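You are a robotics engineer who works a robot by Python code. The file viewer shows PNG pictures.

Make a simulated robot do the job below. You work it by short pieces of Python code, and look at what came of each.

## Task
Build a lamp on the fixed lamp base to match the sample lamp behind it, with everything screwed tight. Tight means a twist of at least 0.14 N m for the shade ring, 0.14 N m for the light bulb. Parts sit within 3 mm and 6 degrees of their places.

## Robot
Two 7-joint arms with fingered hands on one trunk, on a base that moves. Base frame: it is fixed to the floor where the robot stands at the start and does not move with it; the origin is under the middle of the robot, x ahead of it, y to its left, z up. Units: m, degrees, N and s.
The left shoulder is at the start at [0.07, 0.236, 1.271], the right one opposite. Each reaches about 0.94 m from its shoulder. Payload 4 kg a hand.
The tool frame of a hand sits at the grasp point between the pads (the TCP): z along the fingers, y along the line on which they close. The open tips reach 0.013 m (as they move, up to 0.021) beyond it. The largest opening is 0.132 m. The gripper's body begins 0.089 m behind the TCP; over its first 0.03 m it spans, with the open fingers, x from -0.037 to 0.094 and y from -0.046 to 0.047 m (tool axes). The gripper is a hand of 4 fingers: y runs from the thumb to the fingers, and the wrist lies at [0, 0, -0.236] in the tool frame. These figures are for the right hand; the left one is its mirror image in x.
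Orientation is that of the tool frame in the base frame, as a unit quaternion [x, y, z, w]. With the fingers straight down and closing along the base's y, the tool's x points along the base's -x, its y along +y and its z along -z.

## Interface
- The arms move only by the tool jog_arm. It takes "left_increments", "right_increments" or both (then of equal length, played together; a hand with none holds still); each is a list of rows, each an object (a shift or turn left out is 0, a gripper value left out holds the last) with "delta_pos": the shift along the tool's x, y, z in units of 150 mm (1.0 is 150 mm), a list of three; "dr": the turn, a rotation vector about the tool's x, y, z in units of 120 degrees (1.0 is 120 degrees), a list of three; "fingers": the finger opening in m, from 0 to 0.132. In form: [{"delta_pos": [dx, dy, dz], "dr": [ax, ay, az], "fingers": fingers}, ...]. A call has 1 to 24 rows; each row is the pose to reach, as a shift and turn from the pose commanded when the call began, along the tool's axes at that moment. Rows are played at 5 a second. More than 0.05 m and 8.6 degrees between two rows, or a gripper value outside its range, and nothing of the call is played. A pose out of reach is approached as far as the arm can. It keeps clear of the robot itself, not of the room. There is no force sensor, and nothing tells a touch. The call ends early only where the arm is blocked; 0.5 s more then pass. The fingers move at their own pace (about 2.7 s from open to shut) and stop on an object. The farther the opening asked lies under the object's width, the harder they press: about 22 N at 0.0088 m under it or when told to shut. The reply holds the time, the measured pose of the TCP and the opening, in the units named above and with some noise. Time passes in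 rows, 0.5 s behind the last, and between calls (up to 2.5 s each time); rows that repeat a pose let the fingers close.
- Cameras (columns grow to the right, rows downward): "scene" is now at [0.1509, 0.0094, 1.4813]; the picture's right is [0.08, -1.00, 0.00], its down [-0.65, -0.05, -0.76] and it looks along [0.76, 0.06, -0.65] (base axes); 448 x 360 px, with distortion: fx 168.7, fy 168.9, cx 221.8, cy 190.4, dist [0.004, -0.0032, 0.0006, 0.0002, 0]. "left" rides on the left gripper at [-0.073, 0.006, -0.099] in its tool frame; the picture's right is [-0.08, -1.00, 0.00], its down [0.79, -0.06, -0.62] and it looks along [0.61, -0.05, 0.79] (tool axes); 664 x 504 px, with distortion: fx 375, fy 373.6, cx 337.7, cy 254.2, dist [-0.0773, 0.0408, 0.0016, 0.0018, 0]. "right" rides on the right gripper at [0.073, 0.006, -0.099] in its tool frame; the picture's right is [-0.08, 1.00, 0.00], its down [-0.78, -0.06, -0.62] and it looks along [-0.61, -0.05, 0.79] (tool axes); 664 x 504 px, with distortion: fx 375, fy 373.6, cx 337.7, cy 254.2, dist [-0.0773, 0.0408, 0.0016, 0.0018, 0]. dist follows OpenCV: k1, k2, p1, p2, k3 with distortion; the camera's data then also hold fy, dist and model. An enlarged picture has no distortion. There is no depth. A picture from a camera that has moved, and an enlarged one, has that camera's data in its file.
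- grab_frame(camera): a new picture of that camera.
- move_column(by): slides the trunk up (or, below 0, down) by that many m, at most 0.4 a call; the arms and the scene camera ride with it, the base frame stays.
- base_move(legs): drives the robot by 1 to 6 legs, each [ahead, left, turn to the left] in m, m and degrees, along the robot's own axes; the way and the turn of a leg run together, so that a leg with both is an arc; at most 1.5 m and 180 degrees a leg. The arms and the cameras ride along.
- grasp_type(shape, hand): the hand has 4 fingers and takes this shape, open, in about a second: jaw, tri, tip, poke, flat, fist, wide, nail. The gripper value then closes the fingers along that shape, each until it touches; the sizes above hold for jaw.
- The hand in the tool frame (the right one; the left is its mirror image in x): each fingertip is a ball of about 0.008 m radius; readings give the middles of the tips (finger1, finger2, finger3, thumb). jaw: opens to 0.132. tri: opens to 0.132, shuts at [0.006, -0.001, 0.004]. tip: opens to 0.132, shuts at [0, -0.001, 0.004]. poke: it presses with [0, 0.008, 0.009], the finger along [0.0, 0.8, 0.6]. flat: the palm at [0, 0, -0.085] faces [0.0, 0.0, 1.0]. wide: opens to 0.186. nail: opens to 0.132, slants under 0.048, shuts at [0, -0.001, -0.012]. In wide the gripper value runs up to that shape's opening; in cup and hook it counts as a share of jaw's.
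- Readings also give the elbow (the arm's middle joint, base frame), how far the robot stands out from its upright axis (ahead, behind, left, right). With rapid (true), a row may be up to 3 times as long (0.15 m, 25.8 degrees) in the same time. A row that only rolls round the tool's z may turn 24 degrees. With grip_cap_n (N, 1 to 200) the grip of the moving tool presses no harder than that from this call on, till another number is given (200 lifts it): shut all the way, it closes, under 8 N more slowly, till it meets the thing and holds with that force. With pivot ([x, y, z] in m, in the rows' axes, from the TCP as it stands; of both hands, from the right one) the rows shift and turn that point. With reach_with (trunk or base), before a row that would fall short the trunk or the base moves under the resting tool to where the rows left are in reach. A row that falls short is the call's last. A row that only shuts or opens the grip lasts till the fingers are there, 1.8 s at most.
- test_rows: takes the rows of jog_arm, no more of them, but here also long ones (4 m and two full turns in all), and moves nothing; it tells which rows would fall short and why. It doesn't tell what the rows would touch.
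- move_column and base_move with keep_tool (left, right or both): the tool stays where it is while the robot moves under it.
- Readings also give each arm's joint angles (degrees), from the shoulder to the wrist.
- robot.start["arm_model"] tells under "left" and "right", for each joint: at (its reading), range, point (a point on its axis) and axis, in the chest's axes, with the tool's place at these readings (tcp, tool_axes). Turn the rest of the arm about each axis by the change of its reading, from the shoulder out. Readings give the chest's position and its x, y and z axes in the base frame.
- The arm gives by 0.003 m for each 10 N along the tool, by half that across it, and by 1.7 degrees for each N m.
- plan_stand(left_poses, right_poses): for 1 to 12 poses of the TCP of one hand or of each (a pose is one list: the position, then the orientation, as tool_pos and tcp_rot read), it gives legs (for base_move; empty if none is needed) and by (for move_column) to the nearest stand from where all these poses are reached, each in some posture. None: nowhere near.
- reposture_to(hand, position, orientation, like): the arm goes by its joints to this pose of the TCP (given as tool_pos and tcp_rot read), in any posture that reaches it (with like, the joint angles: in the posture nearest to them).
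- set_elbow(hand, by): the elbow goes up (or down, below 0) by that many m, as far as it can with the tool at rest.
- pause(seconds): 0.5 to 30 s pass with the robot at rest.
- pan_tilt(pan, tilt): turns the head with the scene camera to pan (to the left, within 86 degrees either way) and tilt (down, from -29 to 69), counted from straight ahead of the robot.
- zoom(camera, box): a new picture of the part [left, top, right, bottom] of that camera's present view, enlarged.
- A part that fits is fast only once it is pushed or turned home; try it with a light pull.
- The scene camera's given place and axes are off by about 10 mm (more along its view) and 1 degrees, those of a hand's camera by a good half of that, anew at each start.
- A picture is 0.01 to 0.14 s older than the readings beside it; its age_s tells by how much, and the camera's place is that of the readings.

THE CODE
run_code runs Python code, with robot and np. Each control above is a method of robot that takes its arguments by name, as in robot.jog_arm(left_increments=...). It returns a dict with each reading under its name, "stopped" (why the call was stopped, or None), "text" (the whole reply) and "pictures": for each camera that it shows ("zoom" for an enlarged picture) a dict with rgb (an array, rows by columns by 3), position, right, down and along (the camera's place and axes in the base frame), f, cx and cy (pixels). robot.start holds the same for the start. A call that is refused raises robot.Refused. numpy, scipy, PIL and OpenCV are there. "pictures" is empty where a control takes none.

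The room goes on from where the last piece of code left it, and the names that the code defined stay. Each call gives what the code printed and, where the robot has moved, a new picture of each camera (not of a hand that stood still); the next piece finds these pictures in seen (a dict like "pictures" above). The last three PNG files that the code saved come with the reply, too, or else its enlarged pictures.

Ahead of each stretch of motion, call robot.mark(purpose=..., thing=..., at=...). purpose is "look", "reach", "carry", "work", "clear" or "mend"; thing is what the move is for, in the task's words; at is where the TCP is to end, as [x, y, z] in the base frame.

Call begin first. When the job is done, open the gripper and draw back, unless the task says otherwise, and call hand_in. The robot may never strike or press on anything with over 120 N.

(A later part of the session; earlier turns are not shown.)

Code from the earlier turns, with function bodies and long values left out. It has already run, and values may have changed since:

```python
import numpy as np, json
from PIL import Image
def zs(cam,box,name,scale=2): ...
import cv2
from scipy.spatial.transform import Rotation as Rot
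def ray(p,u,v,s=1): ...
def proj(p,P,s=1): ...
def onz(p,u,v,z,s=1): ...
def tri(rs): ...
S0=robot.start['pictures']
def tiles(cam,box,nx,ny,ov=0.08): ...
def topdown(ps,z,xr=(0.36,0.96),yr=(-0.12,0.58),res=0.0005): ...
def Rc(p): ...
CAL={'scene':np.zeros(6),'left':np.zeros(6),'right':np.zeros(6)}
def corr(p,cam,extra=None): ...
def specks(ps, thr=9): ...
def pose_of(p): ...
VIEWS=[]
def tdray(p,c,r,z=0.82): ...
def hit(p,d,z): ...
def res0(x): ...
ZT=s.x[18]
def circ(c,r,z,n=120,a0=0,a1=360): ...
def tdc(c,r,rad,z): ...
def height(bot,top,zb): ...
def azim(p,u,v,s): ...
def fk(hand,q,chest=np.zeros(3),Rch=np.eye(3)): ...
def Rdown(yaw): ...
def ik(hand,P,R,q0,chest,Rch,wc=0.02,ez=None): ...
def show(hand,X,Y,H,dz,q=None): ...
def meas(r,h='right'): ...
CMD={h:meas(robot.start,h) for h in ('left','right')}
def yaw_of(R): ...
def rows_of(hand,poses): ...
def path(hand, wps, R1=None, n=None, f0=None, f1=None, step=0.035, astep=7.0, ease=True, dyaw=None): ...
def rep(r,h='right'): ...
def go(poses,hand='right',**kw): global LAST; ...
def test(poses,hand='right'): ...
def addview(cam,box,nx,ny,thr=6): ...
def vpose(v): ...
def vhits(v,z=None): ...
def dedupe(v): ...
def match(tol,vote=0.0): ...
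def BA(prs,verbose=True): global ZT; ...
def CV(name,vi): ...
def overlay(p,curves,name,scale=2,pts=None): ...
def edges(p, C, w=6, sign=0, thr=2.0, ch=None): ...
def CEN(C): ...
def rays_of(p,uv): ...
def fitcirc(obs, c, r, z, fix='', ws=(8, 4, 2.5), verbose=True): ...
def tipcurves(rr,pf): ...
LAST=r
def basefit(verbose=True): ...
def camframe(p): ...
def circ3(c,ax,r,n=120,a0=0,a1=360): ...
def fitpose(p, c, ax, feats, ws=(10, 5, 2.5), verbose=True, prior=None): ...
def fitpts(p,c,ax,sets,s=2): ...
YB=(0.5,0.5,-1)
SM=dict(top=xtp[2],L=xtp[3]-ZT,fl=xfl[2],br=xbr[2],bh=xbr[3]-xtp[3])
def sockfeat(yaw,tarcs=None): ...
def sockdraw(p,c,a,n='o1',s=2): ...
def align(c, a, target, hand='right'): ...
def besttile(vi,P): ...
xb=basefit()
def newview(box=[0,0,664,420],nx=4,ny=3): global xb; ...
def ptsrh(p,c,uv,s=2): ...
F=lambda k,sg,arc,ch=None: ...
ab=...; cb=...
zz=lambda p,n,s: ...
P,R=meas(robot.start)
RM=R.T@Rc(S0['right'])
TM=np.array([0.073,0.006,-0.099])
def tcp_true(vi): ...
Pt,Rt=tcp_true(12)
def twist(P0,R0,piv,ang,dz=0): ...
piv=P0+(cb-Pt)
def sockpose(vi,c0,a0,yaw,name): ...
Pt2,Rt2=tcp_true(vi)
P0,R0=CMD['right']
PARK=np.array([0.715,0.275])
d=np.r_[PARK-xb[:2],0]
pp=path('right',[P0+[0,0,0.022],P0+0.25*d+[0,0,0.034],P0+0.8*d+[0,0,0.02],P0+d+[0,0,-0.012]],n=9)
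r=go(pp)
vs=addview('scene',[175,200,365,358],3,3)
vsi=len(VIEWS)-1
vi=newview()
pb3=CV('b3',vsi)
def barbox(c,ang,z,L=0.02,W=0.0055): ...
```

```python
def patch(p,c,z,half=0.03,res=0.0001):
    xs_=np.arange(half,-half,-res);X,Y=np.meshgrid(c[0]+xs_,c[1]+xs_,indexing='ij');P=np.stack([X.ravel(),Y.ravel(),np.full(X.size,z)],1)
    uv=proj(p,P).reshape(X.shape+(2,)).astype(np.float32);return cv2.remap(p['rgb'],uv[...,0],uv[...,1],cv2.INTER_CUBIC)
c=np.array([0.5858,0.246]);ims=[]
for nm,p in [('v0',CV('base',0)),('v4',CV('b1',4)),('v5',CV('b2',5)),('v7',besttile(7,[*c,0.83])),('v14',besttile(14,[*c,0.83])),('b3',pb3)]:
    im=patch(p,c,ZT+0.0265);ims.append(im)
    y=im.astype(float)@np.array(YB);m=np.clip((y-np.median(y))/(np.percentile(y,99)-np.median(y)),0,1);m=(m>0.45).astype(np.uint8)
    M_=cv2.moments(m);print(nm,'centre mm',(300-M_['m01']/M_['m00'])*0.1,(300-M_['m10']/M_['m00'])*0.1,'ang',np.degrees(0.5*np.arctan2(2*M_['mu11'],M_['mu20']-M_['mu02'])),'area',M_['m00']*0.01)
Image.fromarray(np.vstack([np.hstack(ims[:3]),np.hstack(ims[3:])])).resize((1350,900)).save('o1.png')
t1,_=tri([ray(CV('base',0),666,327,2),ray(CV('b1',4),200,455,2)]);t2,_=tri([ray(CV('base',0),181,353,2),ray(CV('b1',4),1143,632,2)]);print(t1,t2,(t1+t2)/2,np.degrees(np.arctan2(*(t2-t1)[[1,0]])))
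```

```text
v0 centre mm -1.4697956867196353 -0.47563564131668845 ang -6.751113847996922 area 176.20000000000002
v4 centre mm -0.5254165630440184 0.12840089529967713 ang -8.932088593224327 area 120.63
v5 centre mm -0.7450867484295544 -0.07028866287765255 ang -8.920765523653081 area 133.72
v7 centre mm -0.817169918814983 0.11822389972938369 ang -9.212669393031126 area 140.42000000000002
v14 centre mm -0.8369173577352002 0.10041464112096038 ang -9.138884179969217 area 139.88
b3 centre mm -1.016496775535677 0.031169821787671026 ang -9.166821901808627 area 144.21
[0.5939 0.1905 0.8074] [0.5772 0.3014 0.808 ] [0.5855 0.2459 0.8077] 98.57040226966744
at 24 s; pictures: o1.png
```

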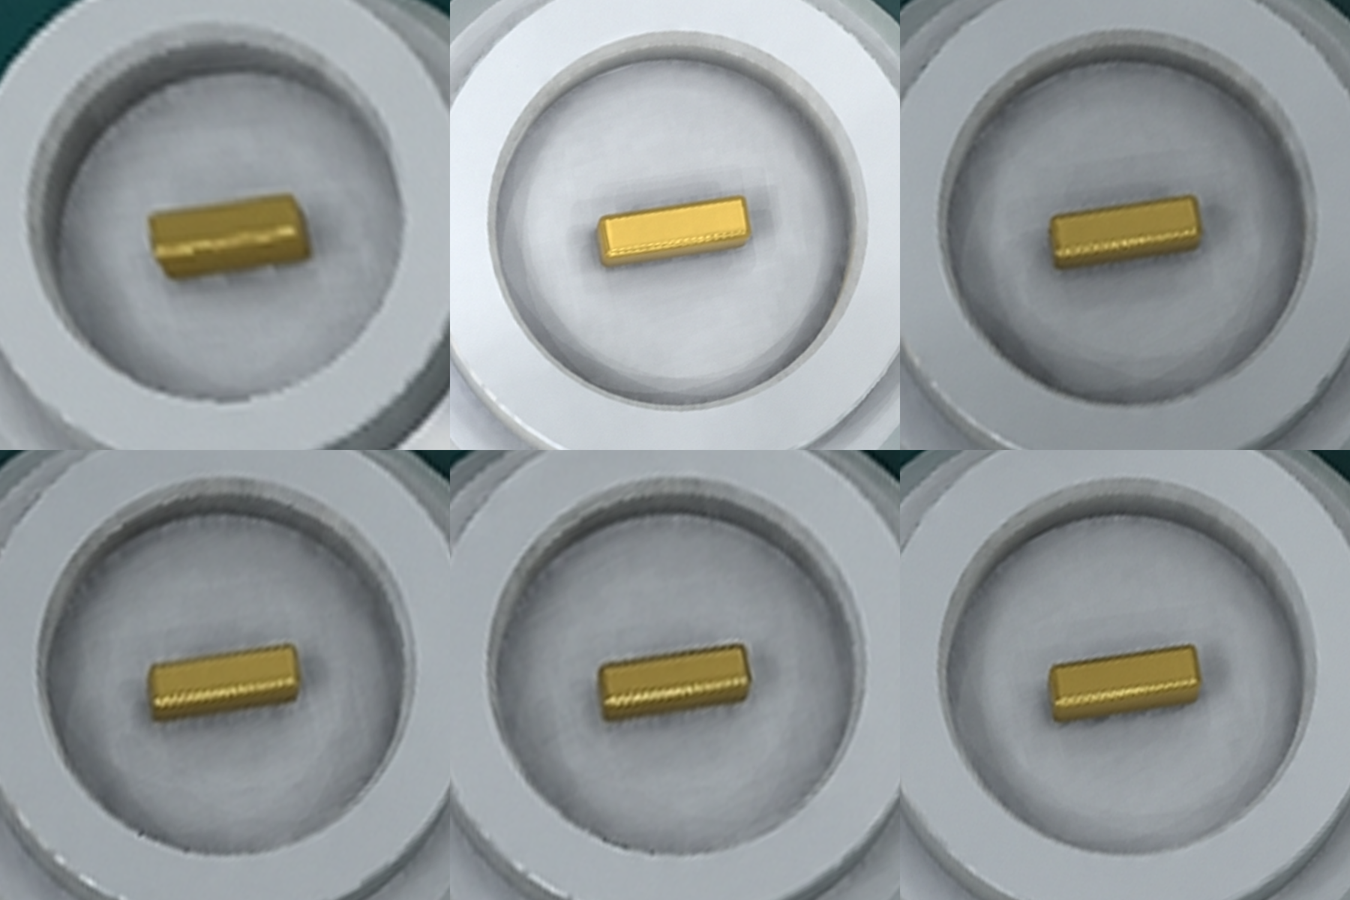

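```python
Pt3,Rt3=tcp_true(15)
zs('right',[220,70,470,315],'s8');p=CV('s8',15)
c8,a8=fitpose(p,Pt3+Rt3@Rt.T@(cb-Pt),Rt3@Rt.T@ab,[F('brass',-1,[(0,360)],YB),F('top far',-1,[(28,108)]),F('flange bottom',-1,[(150,270)])],ws=(20,10,5,2))
overlay(p,[circ3(c8+SM[k][1]*a8,a8,SM[k][0]) for k in ['flange bottom','thread top','top far','brass']],'o1',1)
print('foot',c8,'h',c8[2]-ZT,'tcp',Pt3,CMD['right'][0])
```

```text
s8 751.9 317.5 380.8 (504, 664, 3)
c [0.7151 0.2759 0.8126] axis [-0.0036 -0.0147  0.9999] tilt 0.9 n [127, 26, 47] med 0.06
foot [0.7151 0.2759 0.8126] h 0.010947002263257066 tcp [0.7161 0.2746 0.8517] [0.7153 0.2747 0.8528]
at 24 s; pictures: s8.png, o1.png
```

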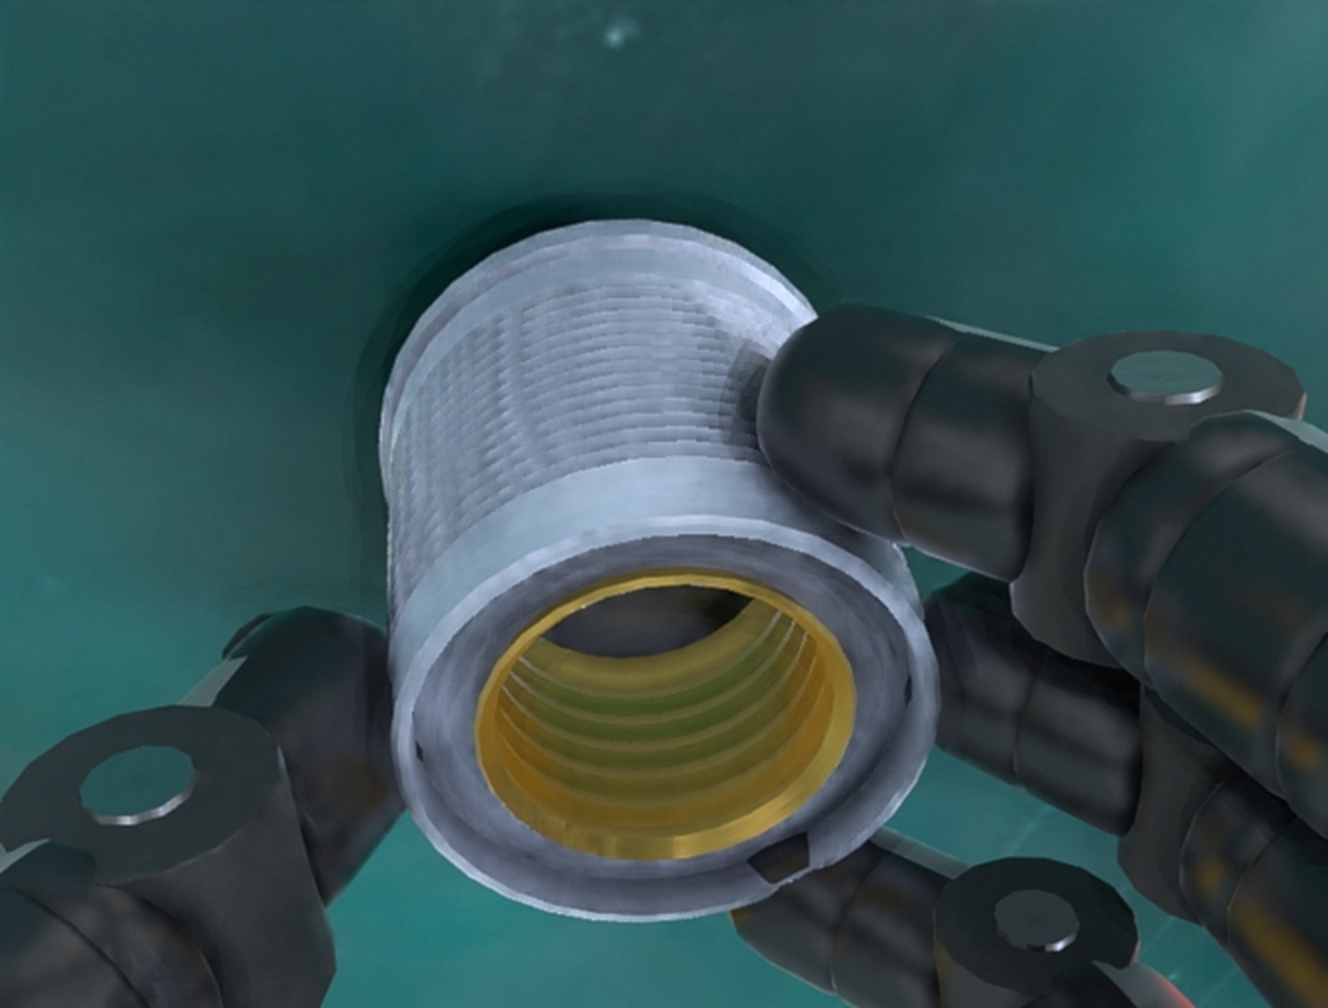

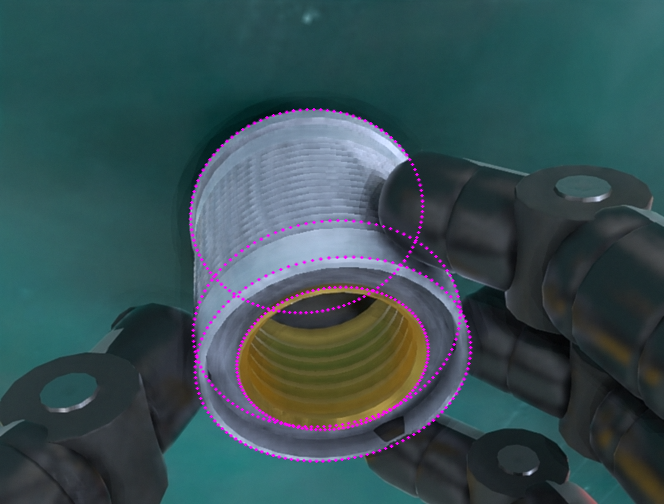

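```python
P0,R0=CMD['right'];Pd=P0+[0,0,-0.0112]
robot.mark(purpose='mend',thing='lamp socket (stand it on the table to free the hand)',at=[float(x) for x in Pd])
pp=[(P0+[0,0,-0.005],R0,None),(P0+[0,0,-0.0095],R0,None),(Pd,R0,None),(Pd,R0,0.066)]
r=go(pp)
CMD['right']=(Pd,R0)
pp=path('right',[Pd+[0,0,0.03],Pd+[-0.02,-0.004,0.062]],R1=Rdown(228),n=5,f0=0.07,f1=0.09)
robot.mark(purpose='clear',thing='lamp socket',at=[float(x) for x in pp[-1][0]])
r=go(pp)
r=robot.grasp_type(shape='nail',hand='right');LAST=r;print(r['right_fingertips'],r['right_finger_gap'])
```

```text
t 26.7 stopped None P [0.7158 0.275  0.8395] err [ 0.4802  0.2952 -2.124 ] yaw -147.4 z [ 0.046   0.1467 -0.9881] gap 0.0671 q [116.0, 36.4, -124.0, 118.9, -56.8, 5.4, 69.5] elbow [0.6923, -0.0335, 1.2623]
t 28.2 stopped None P [0.6958 0.2712 0.9032] err [ 0.4802  0.4952 -0.424 ] yaw -132.4 z [ 0.0053 -0.002  -1.    ] gap 0.0859 q [124.7, 29.6, -121.8, 117.7, -64.7, 20.0, 59.6] elbow [0.6745, -0.0012, 1.317]
[[0.0221, 0.1012, -0.0113], [0.0002, 0.0742, 0.005], [-0.023, 0.1005, -0.0114], [0.0001, -0.0741, 0.0044]] 0.1294
at 29 s; pictures: scene, right
```

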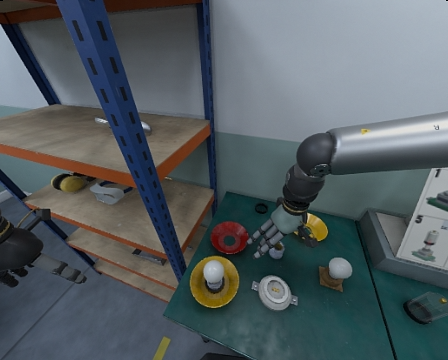

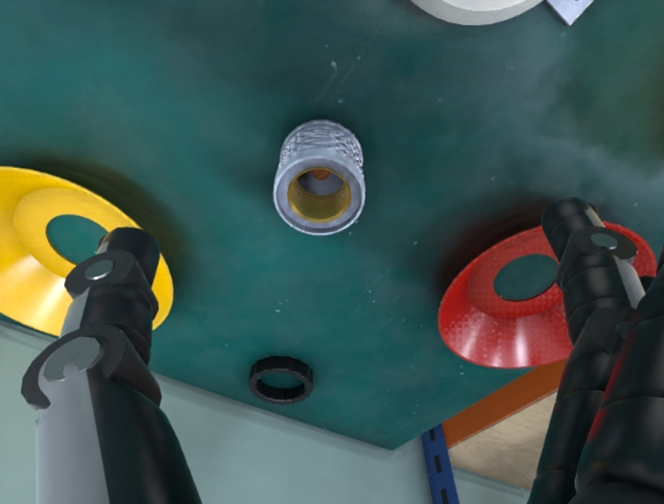

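```python
vi=newview([0,0,664,460]);V_park=vi
zs('right',[250,110,400,245],'s9');zs('right',[225,340,335,420],'r3')
BAR=np.array([0.5858,0.2461])
Rb=Rdown(278.9);Hb=np.r_[BAR,ZT+0.048]+0.001*Rb[:,1]
CMD['right']=(CMD['right'][0]+[0.0005,0.0003,-0.0007],CMD['right'][1])
pp=path('right',[[0.63,0.257,0.885],Hb+[0.004,0.001,0.012],Hb],R1=Rb,n=12,f1=0.011)
print(test(pp))
robot.mark(purpose='reach',thing='brass piece in the lamp base',at=[float(x) for x in Hb-[0,0,0.03]])
r=go(pp);print(r['right_fingertips'])
vi=newview();zs('right',[190,100,490,328],'n1')
```

```text
right 63 specks; view 16
view 16 extra [ 0.46  1.13 -0.56  0.3   1.32 -0.37] matches 195 ZT 0.8022 base [0.5857 0.2459] cal [-2.5  1.   1.4 -5.6  7.9  6.9]
s9 1370.4 379.9 538.0 (504, 664, 3)
r3 2215.2 679.9 -503.6 (504, 664, 3)
every row is in reach
right fingertips at the last pose, as now bent (base frame): [[0.488, 0.208, 0.861], [0.511, 0.235, 0.845], [0.481, 0.254, 0.861], [0.657, 0.258, 0.846]]
t 32.0 stopped None P [0.585  0.2465 0.8494] err [ 0.188   0.5547 -0.8317] yaw -81.2 z [ 0.0033 -0.0054 -1.    ] gap 0.0132 q [122.5, 26.3, -123.0, 137.6, -57.9, 7.5, 29.2] elbow [0.6804, 0.0239, 1.3089]
[[0.0221, 0.1012, -0.0113], [-0.0002, 0.0135, -0.01], [-0.0233, 0.0985, -0.0092], [-0.0003, -0.0175, -0.0115]]
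right 84 specks; view 17
view 17 extra [-0.68 -0.03  0.59 -0.44 -0.42  0.11] matches 147 ZT 0.8023 base [0.5856 0.2455] cal [-2.8  0.8  1.2 -5.7  7.6  7. ]
n1 808.5 327.7 342.4 (504, 664, 3)
at 32 s; pictures: scene, right, s9.png, r3.png, n1.png
```

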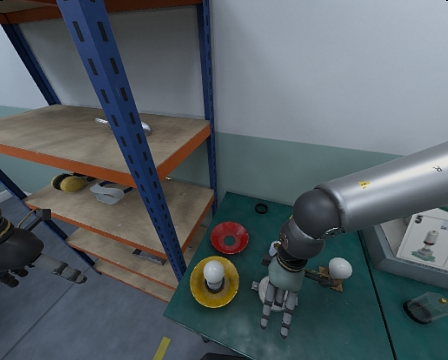

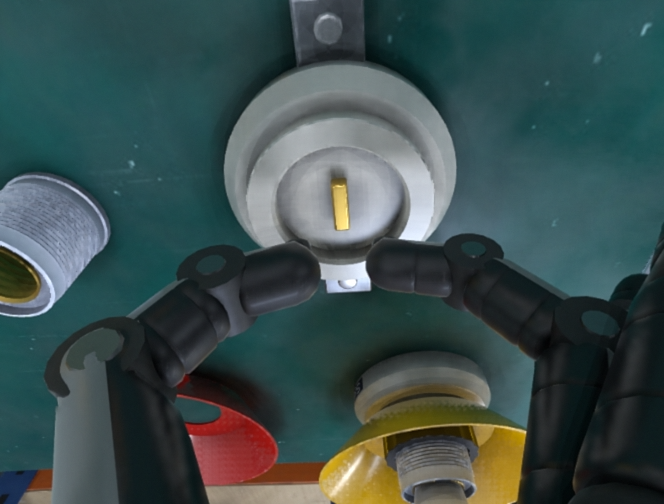

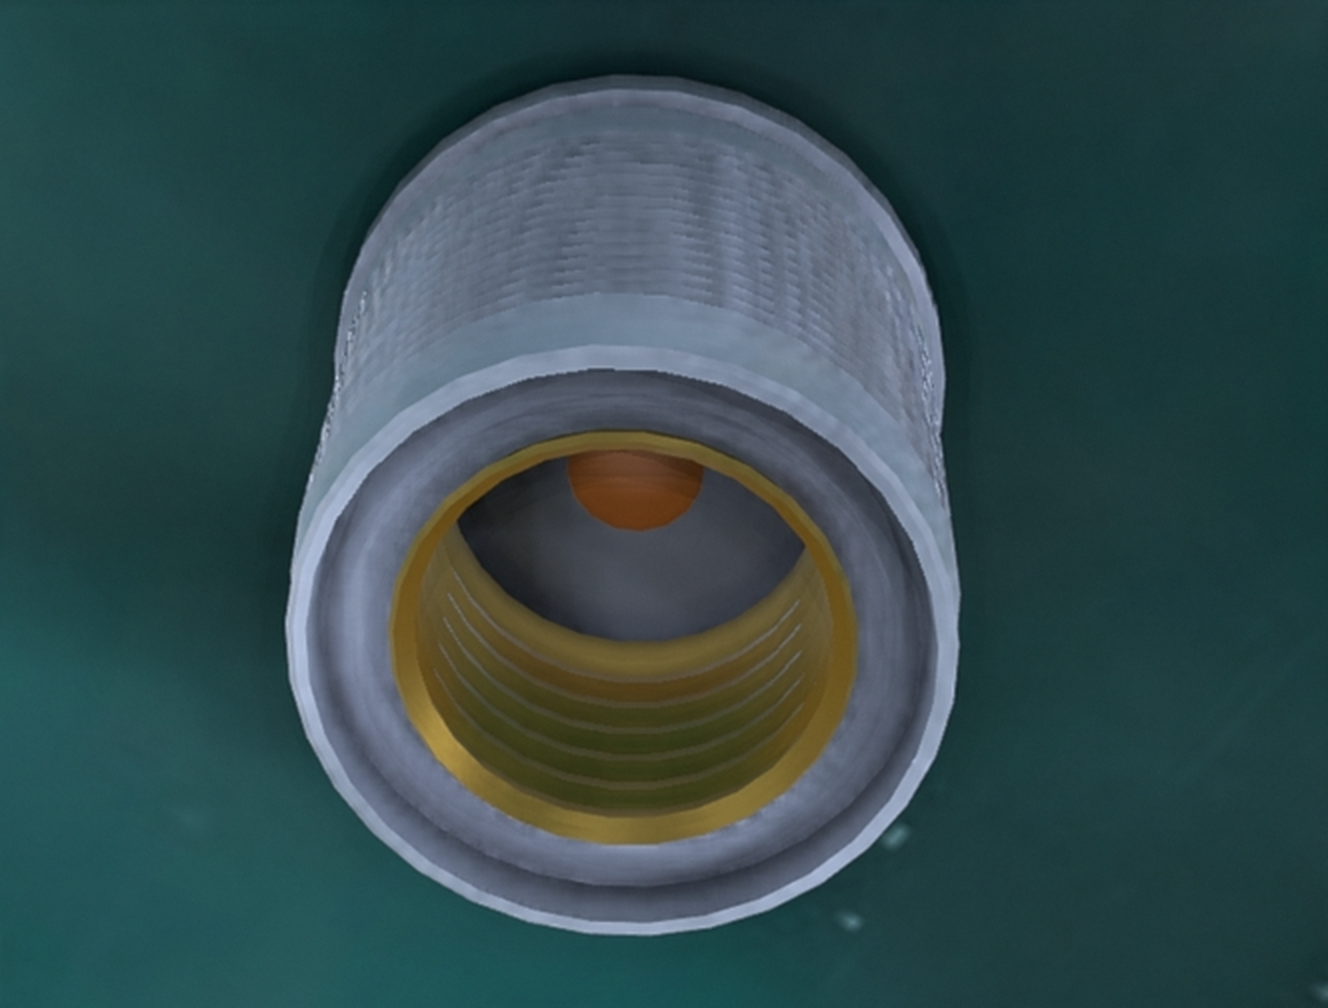

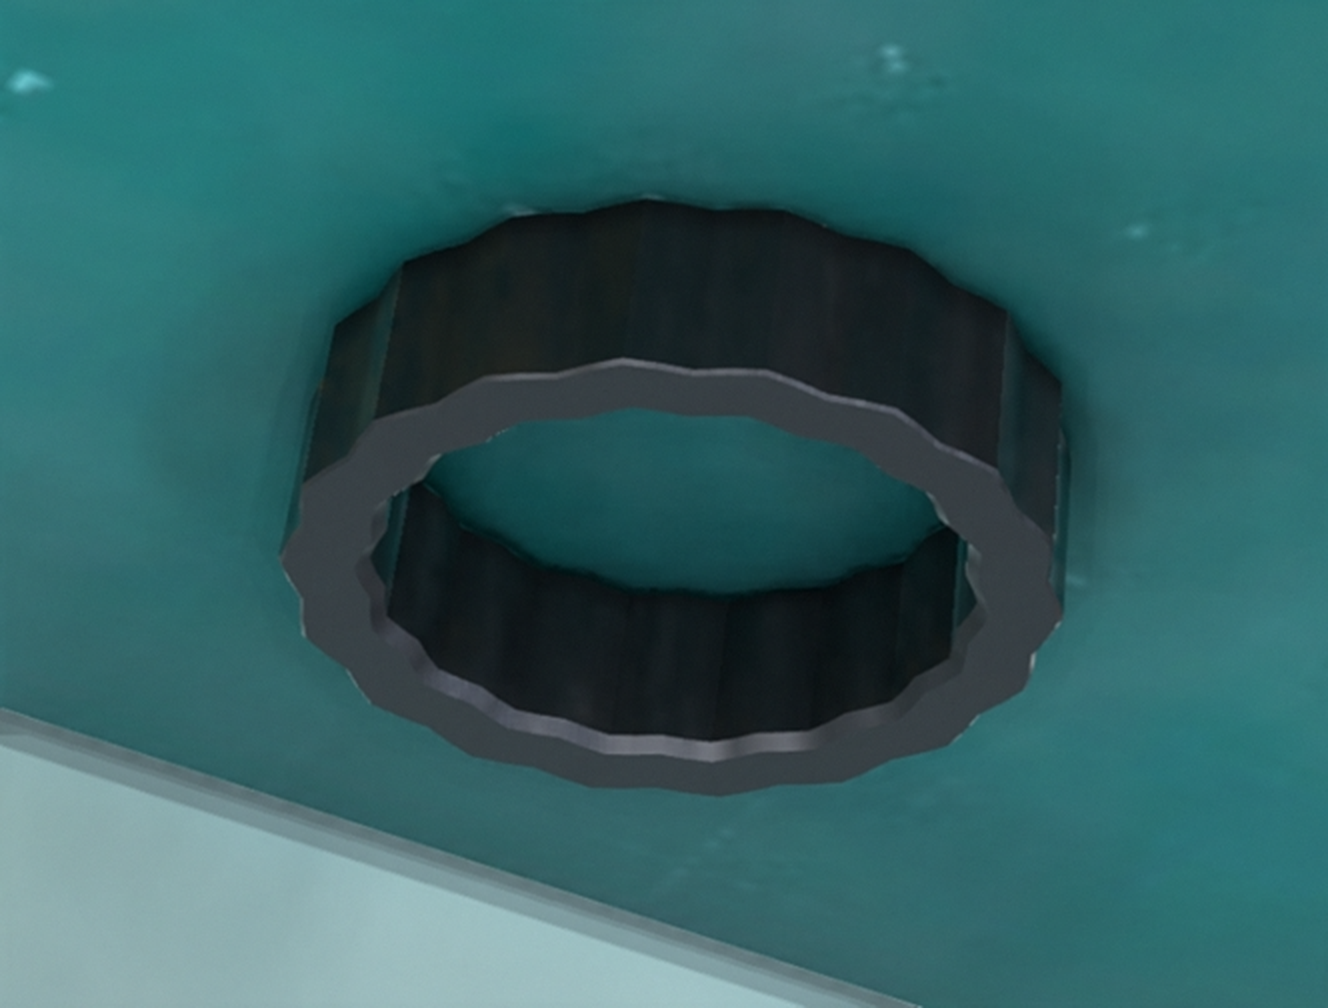

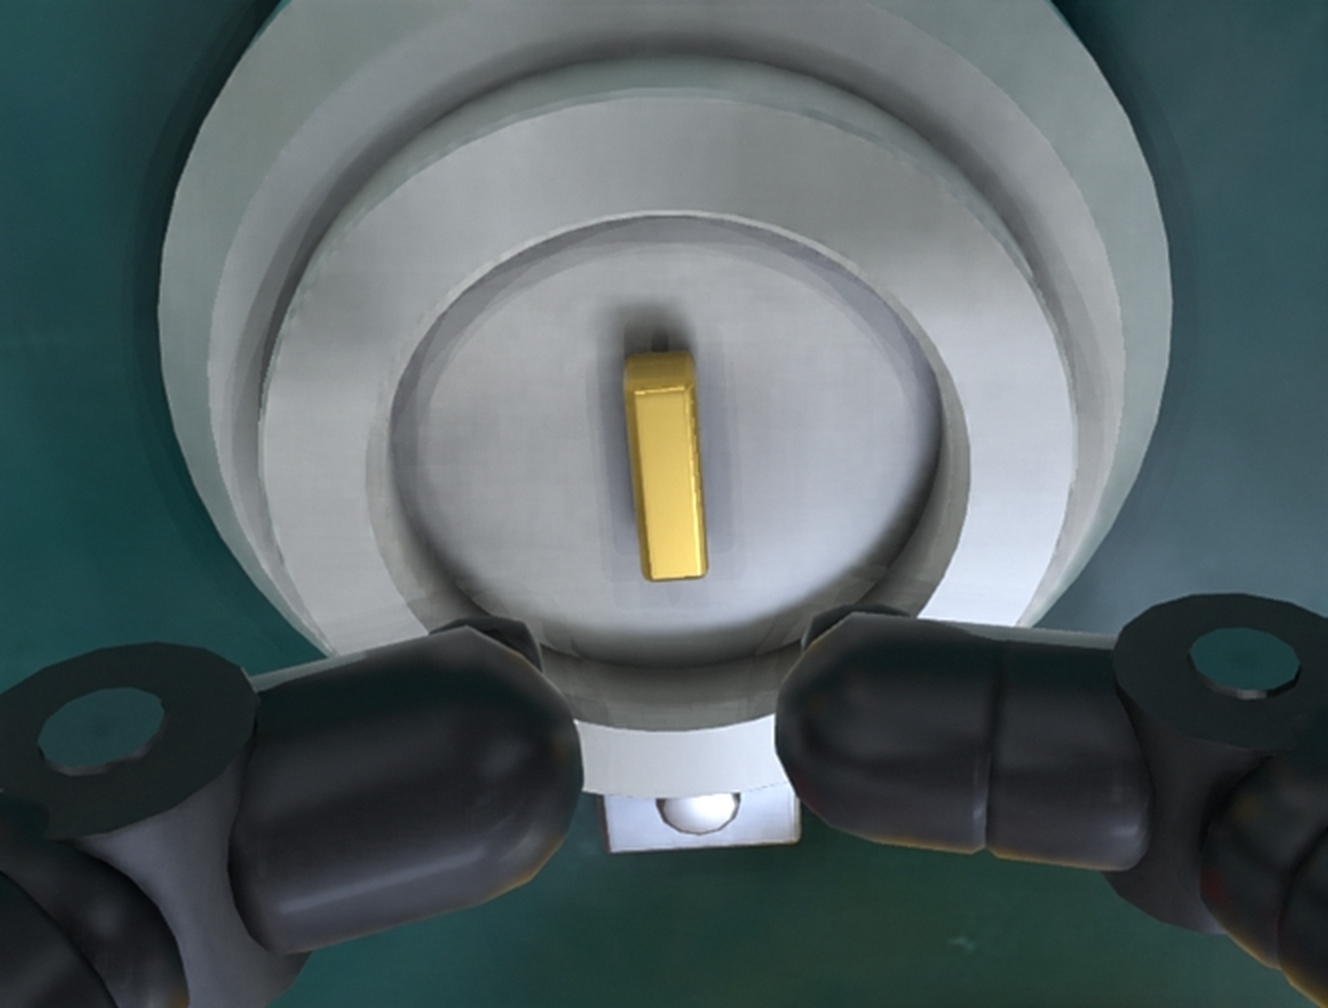

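```python
def intool(p,vi,u,v,x,s=2):
    Pt_,Rt_=tcp_true(vi);o,d=ray(p,u,v,s);o=Rt_.T@(o-Pt_);d=Rt_.T@d;return o+d*(x-o[0])/d[0]
pn=CV('n1',17)
print('nail thumb hinge',intool(pn,17,101,730,0.011),'finger hinge',intool(pn,17,1245,660,0.010))
print('nail ends',intool(pn,17,535,640,0.003),intool(pn,17,808,635,0.003))
p=CV('s4',9);print('jaw f1 tip (.0166,.007) hinge',intool(p,9,1240,328,0.033),'thumb (-.028,.003)',intool(p,9,64,795,0.011),'f3 (.0139,.005)',intool(p,9,1095,950,-0.013))
zs('right',[0,160,130,330],'s10');zs('right',[310,340,540,504],'sam3');zs('right',[305,165,380,240],'bar')
```

```text
nail thumb hinge [ 0.011  -0.0347 -0.0223] finger hinge [ 0.01    0.0348 -0.0217]
nail ends [ 0.003  -0.0098 -0.0052] [ 0.003   0.0097 -0.0069]
jaw f1 tip (.0166,.007) hinge [ 0.033   0.0321 -0.0163] thumb (-.028,.003) [ 0.011  -0.0339 -0.02  ] f3 (.0139,.005) [-0.013   0.0294 -0.014 ]
s10 1063.8 1001.0 281.2 (504, 664, 3)
sam3 1050.5 80.4 -230.8 (504, 664, 3)
bar 2494.0 300.1 599.1 (504, 664, 3)
at 32 s; pictures: s10.png, sam3.png, bar.png
```

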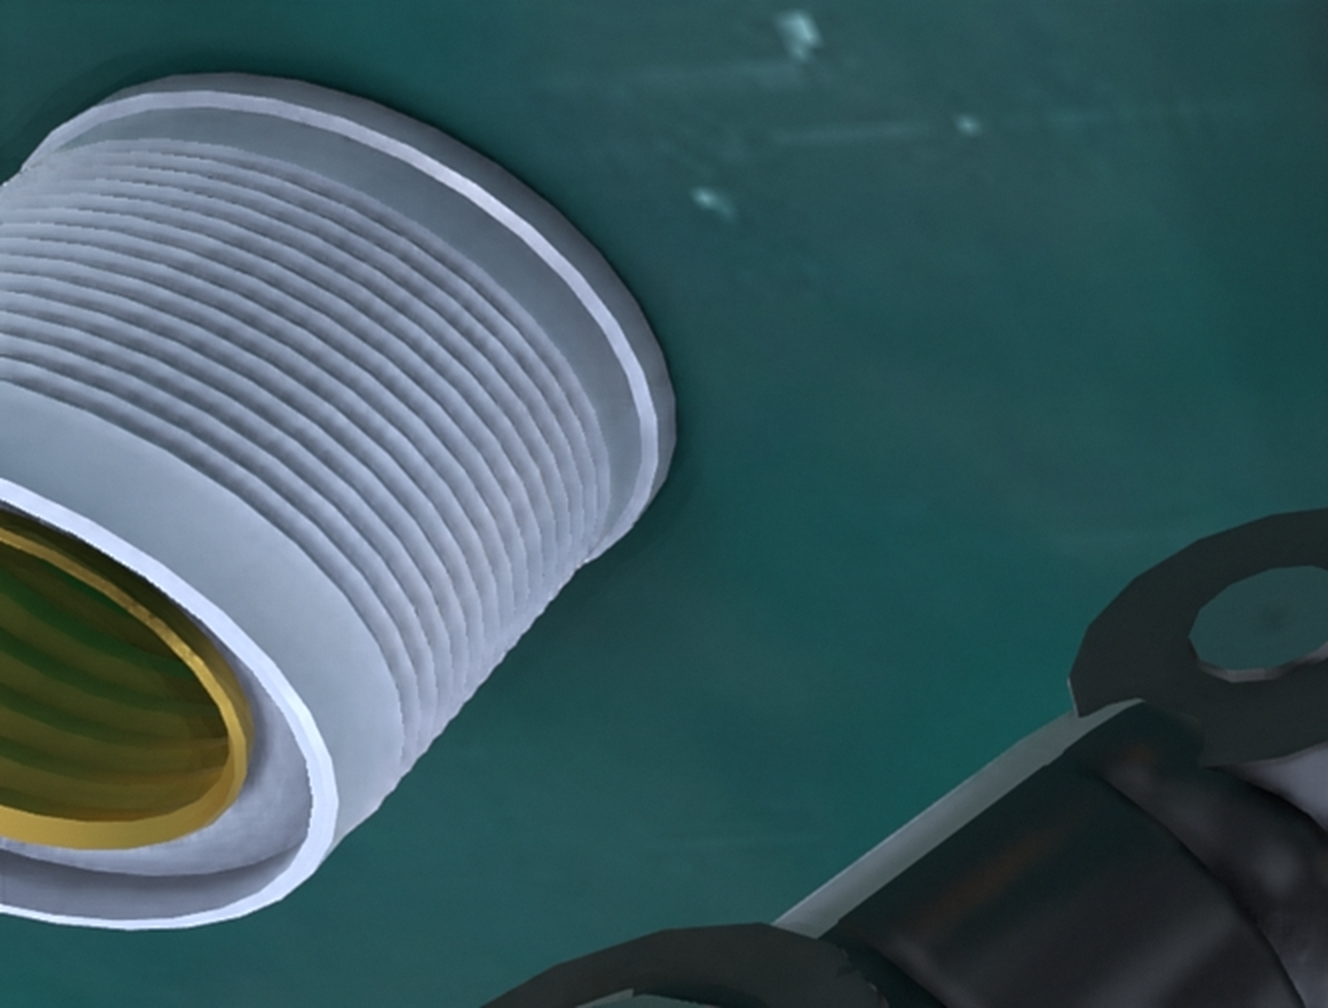

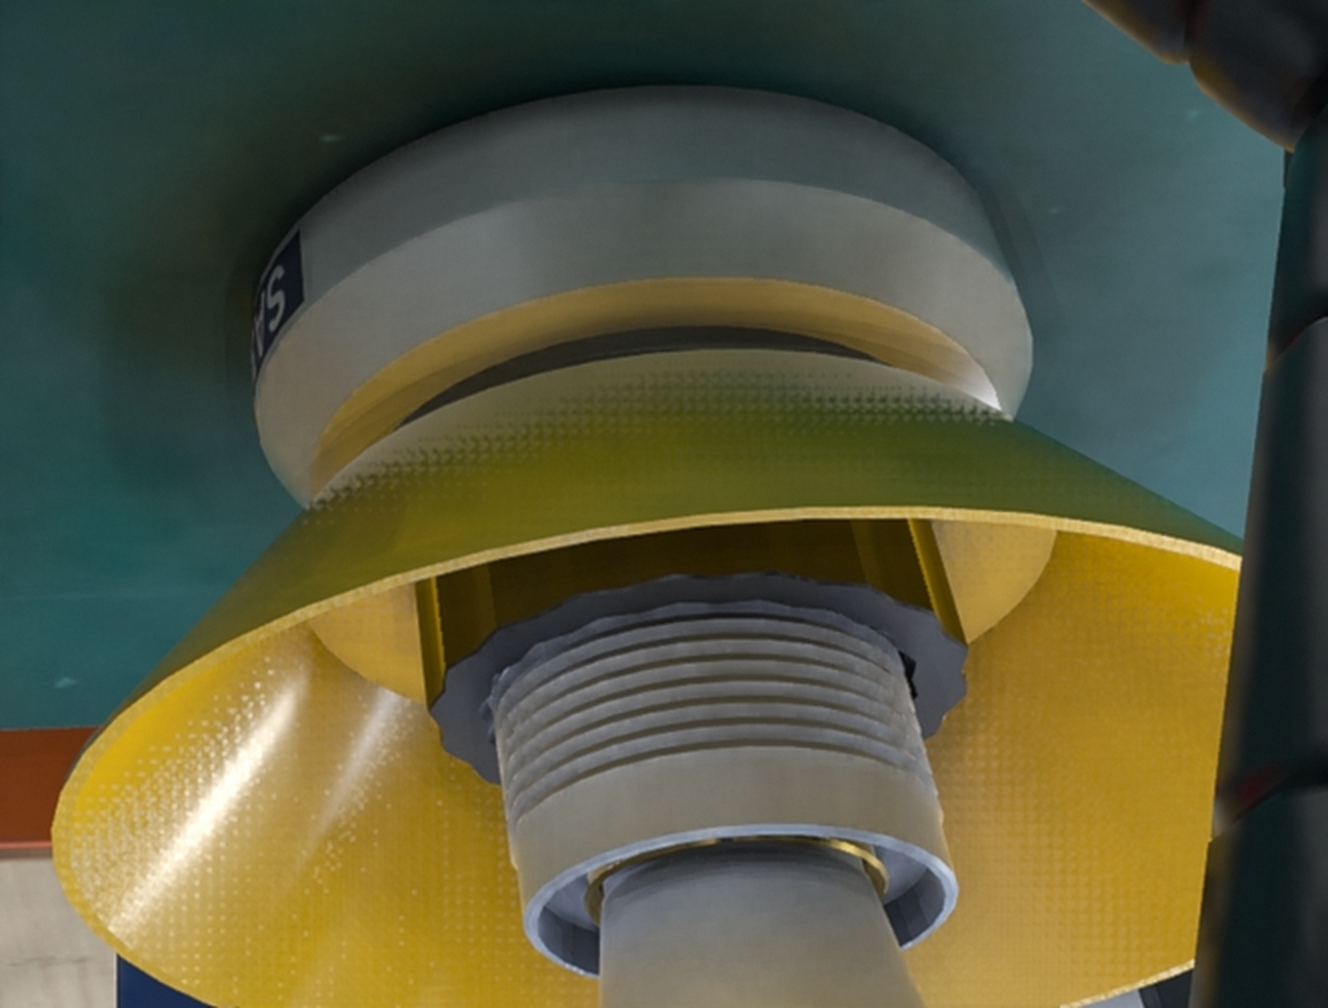

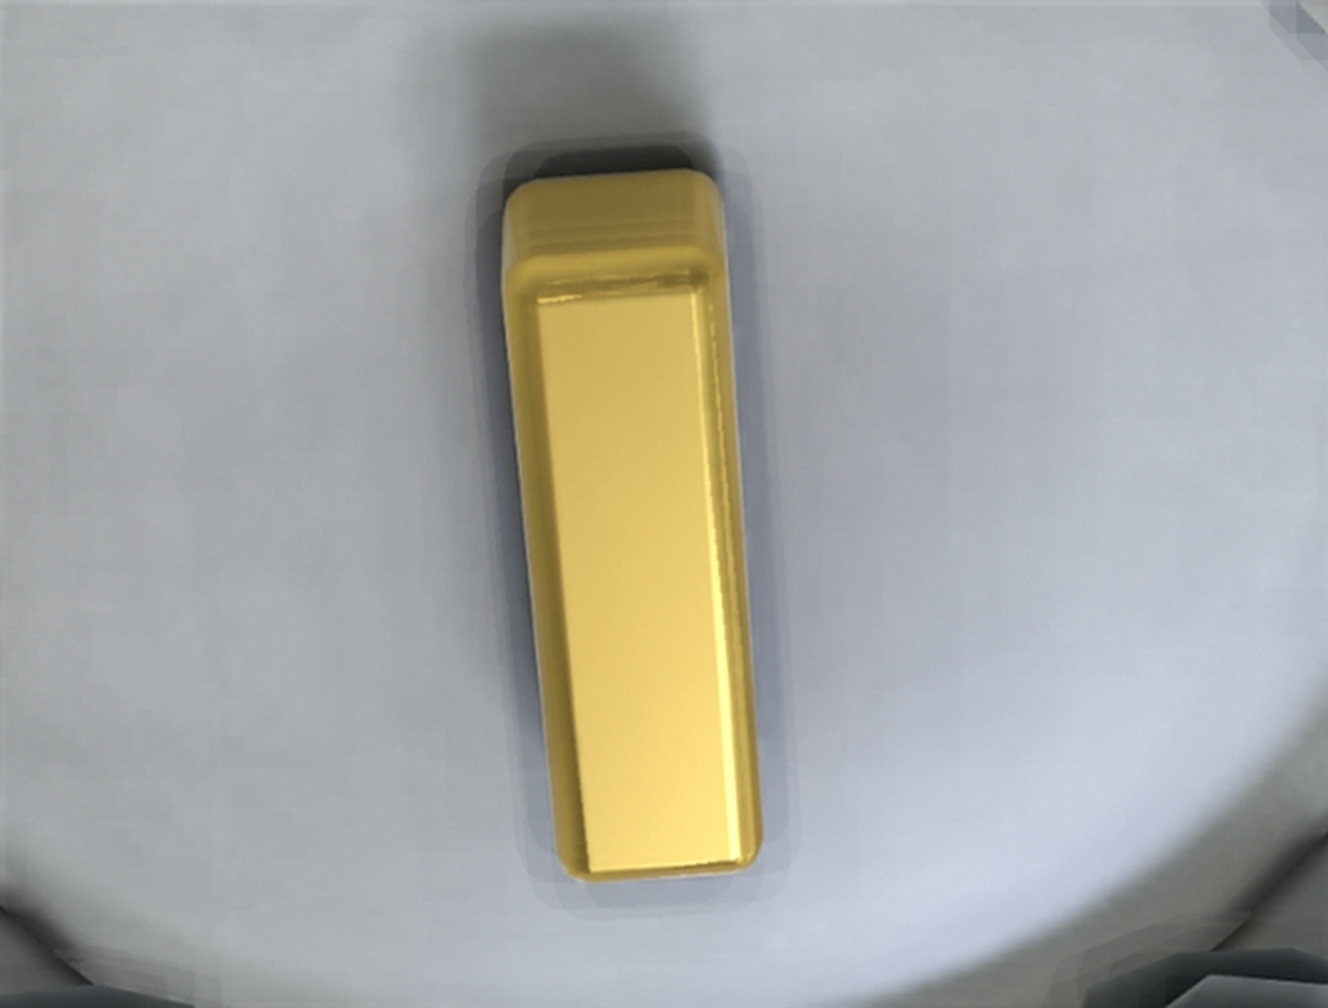

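```python
P0,R0=CMD['right']
robot.mark(purpose='reach',thing='brass piece in the lamp base',at=[0.5855,0.246,0.837])
go([(P0+[0,0,0.007],R0,None),(P0+[0,0,0.014],R0,None)])
r=robot.grasp_type(shape='tip',hand='right');LAST=r;print(r['right_fingertips'],r['right_finger_gap'])
P1=P0+[0,-0.0005,0.004]
r=go([(P0+[0,0,0.014],R0,0.010)]+path('right',[P1],n=5,f1=0.010));print(r['right_fingertips'])
vi=newview();zs('right',[190,100,490,328],'n2');pn=CV('n2',vi)
Pt_,Rt_=tcp_true(vi);print(Pt_,'bar in tool',Rt_.T@(np.r_[BAR,ZT+0.0265]-Pt_))
overlay(pn,tipcurves(LAST,pn)+[barbox(BAR,99,ZT+0.0265)],'o1')
```

```text
t 32.9 stopped None P [0.5831 0.2457 0.8648] err [-1.712  -0.2453  0.5683] yaw -81.4 z [ 0.003  -0.0026 -1.    ] gap 0.011 q [124.3, 27.0, -121.6, 138.1, -58.6, 9.9, 29.6] elbow [0.6752, 0.0165, 1.3198]
[[0.0235, 0.1014, -0.0107], [0.0, 0.0711, 0.0062], [-0.0232, 0.1017, -0.0118], [-0.0006, -0.0731, 0.0049]] 0.1318
t 38.1 stopped None P [0.5847 0.2466 0.8539] err [-0.112   1.1547 -0.3317] yaw -81.4 z [ 0.003  -0.0026 -1.    ] gap 0.0087 q [122.8, 26.7, -122.3, 137.7, -58.4, 8.2, 29.3] elbow [0.6766, 0.0205, 1.3103]
[[0.0232, 0.1012, -0.0117], [-0.0002, 0.013, 0.0061], [-0.0232, 0.1037, -0.0122], [0.0001, -0.0147, 0.0048]]
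right 59 specks; view 18
view 18 extra [ 0.53  0.65  0.74  0.33  0.32 -0.32] matches 211 ZT 0.8031 base [0.586  0.2455] cal [-2.9  1.7  0.8 -5.7  7.7  6.9]
n2 808.5 327.7 342.4 (504, 664, 3)
[0.5859 0.2453 0.8533] bar in tool [-0.0009  0.0001  0.0236]
at 38 s; pictures: scene, right, n2.png, o1.png
```

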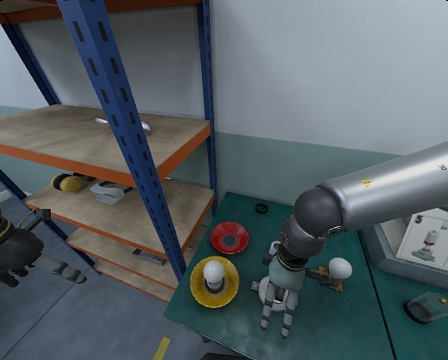

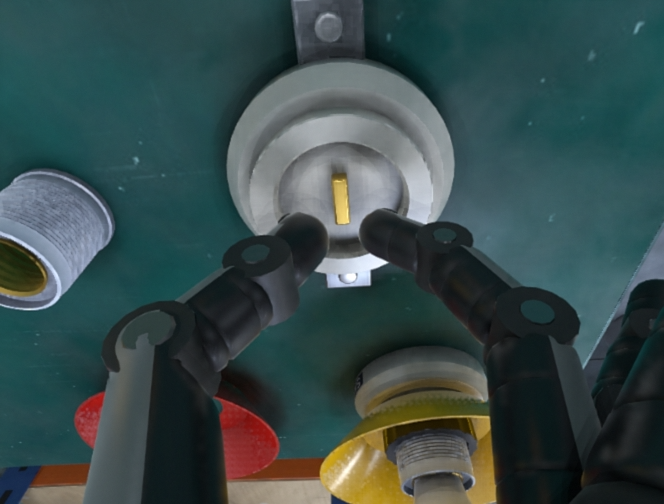

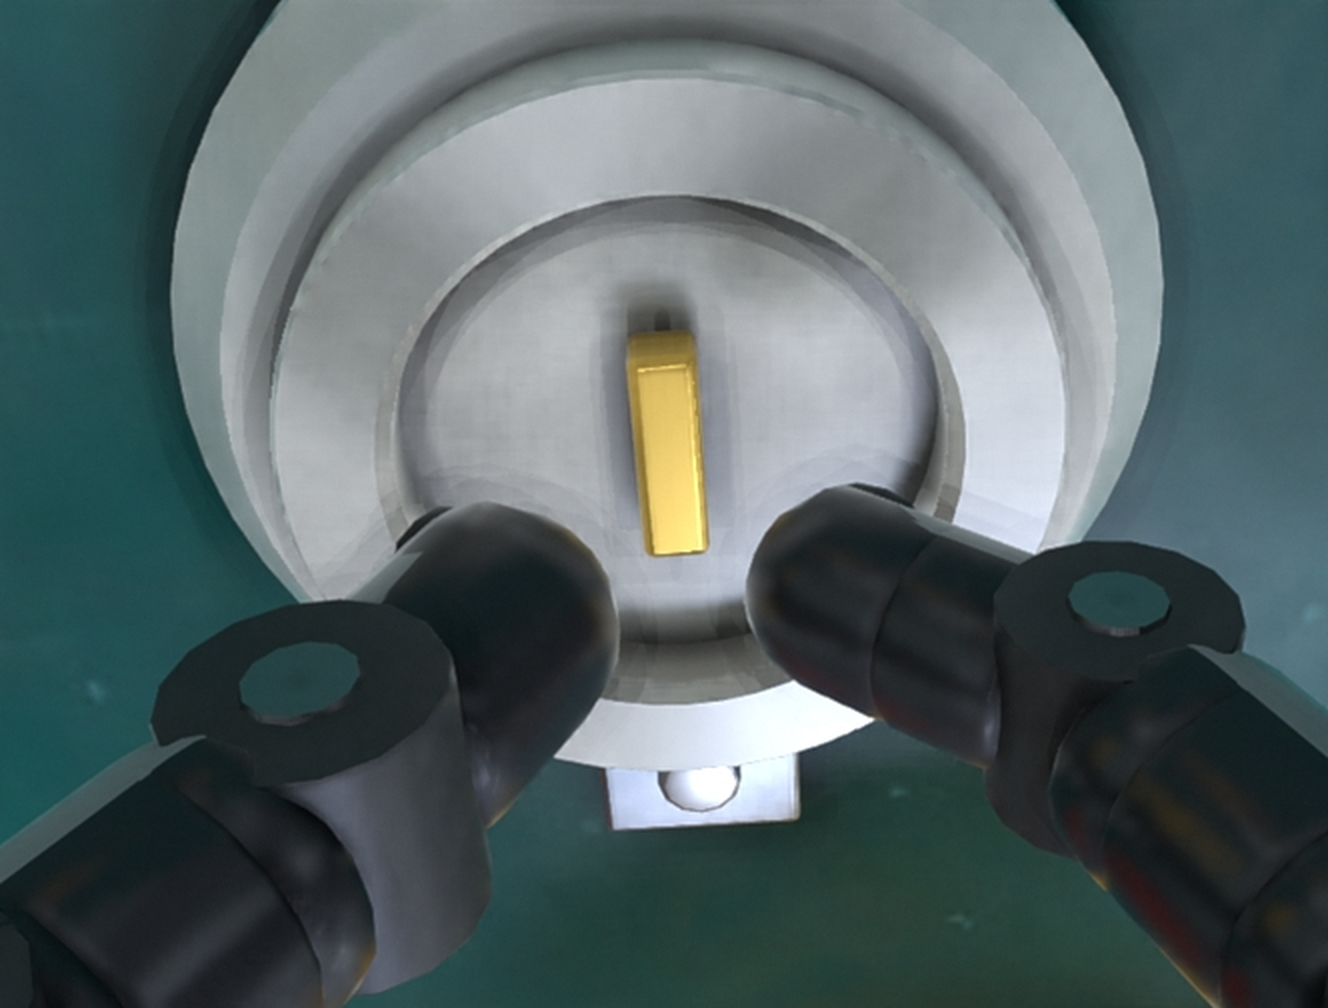

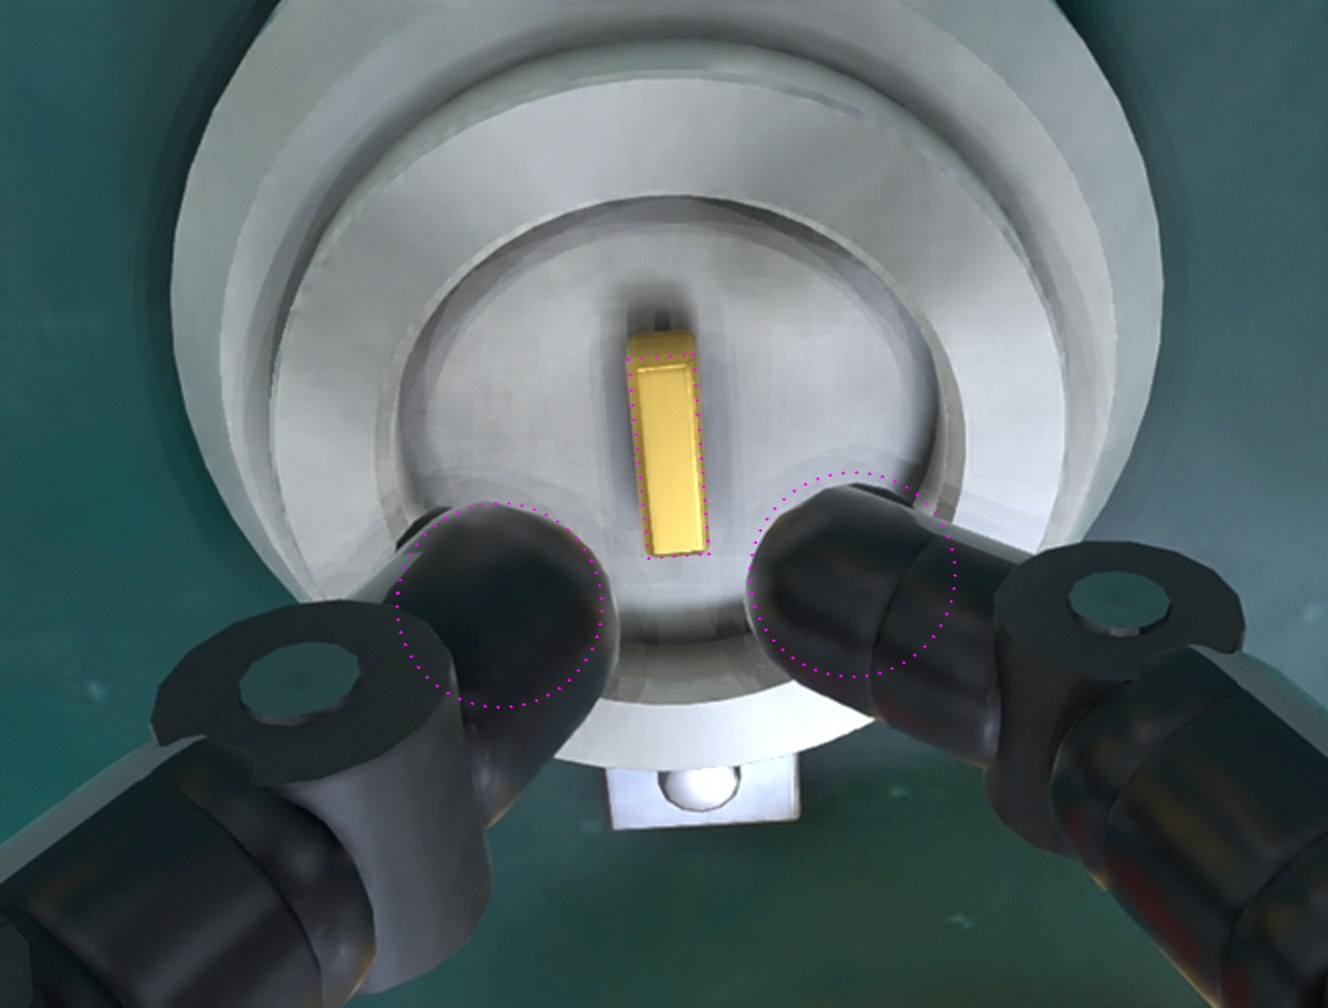

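```python
P0,R0=CMD['right'];P1=P0+R0@np.array([-0.0009,0.0004,0])
pp=[(P1+[0,0,-d],R0,None) for d in (0.004,0.009,0.013,0.015)]
r=go(pp+[(pp[-1][0],R0,0.0)],grip_cap_n=5);print(r['right_fingertips'])
zs('right',[240,150,440,302],'n3')
```

```text
t 40.1 stopped None P [0.585  0.2468 0.8393] err [0.7224 0.5274 0.0683] yaw -81.4 z [ 0.003  -0.0026 -1.    ] gap 0.0002 q [120.7, 25.9, -123.2, 137.1, -58.1, 5.8, 29.0] elbow [0.6835, 0.0236, 1.2999]
[[0.0239, 0.1012, -0.0111], [0.0003, 0.0051, 0.0059], [-0.0232, 0.1009, -0.0095], [-0.0008, -0.0078, 0.0032]]
n3 1226.4 324.8 346.4 (504, 664, 3)
at 40 s; pictures: scene, right, n3.png
```

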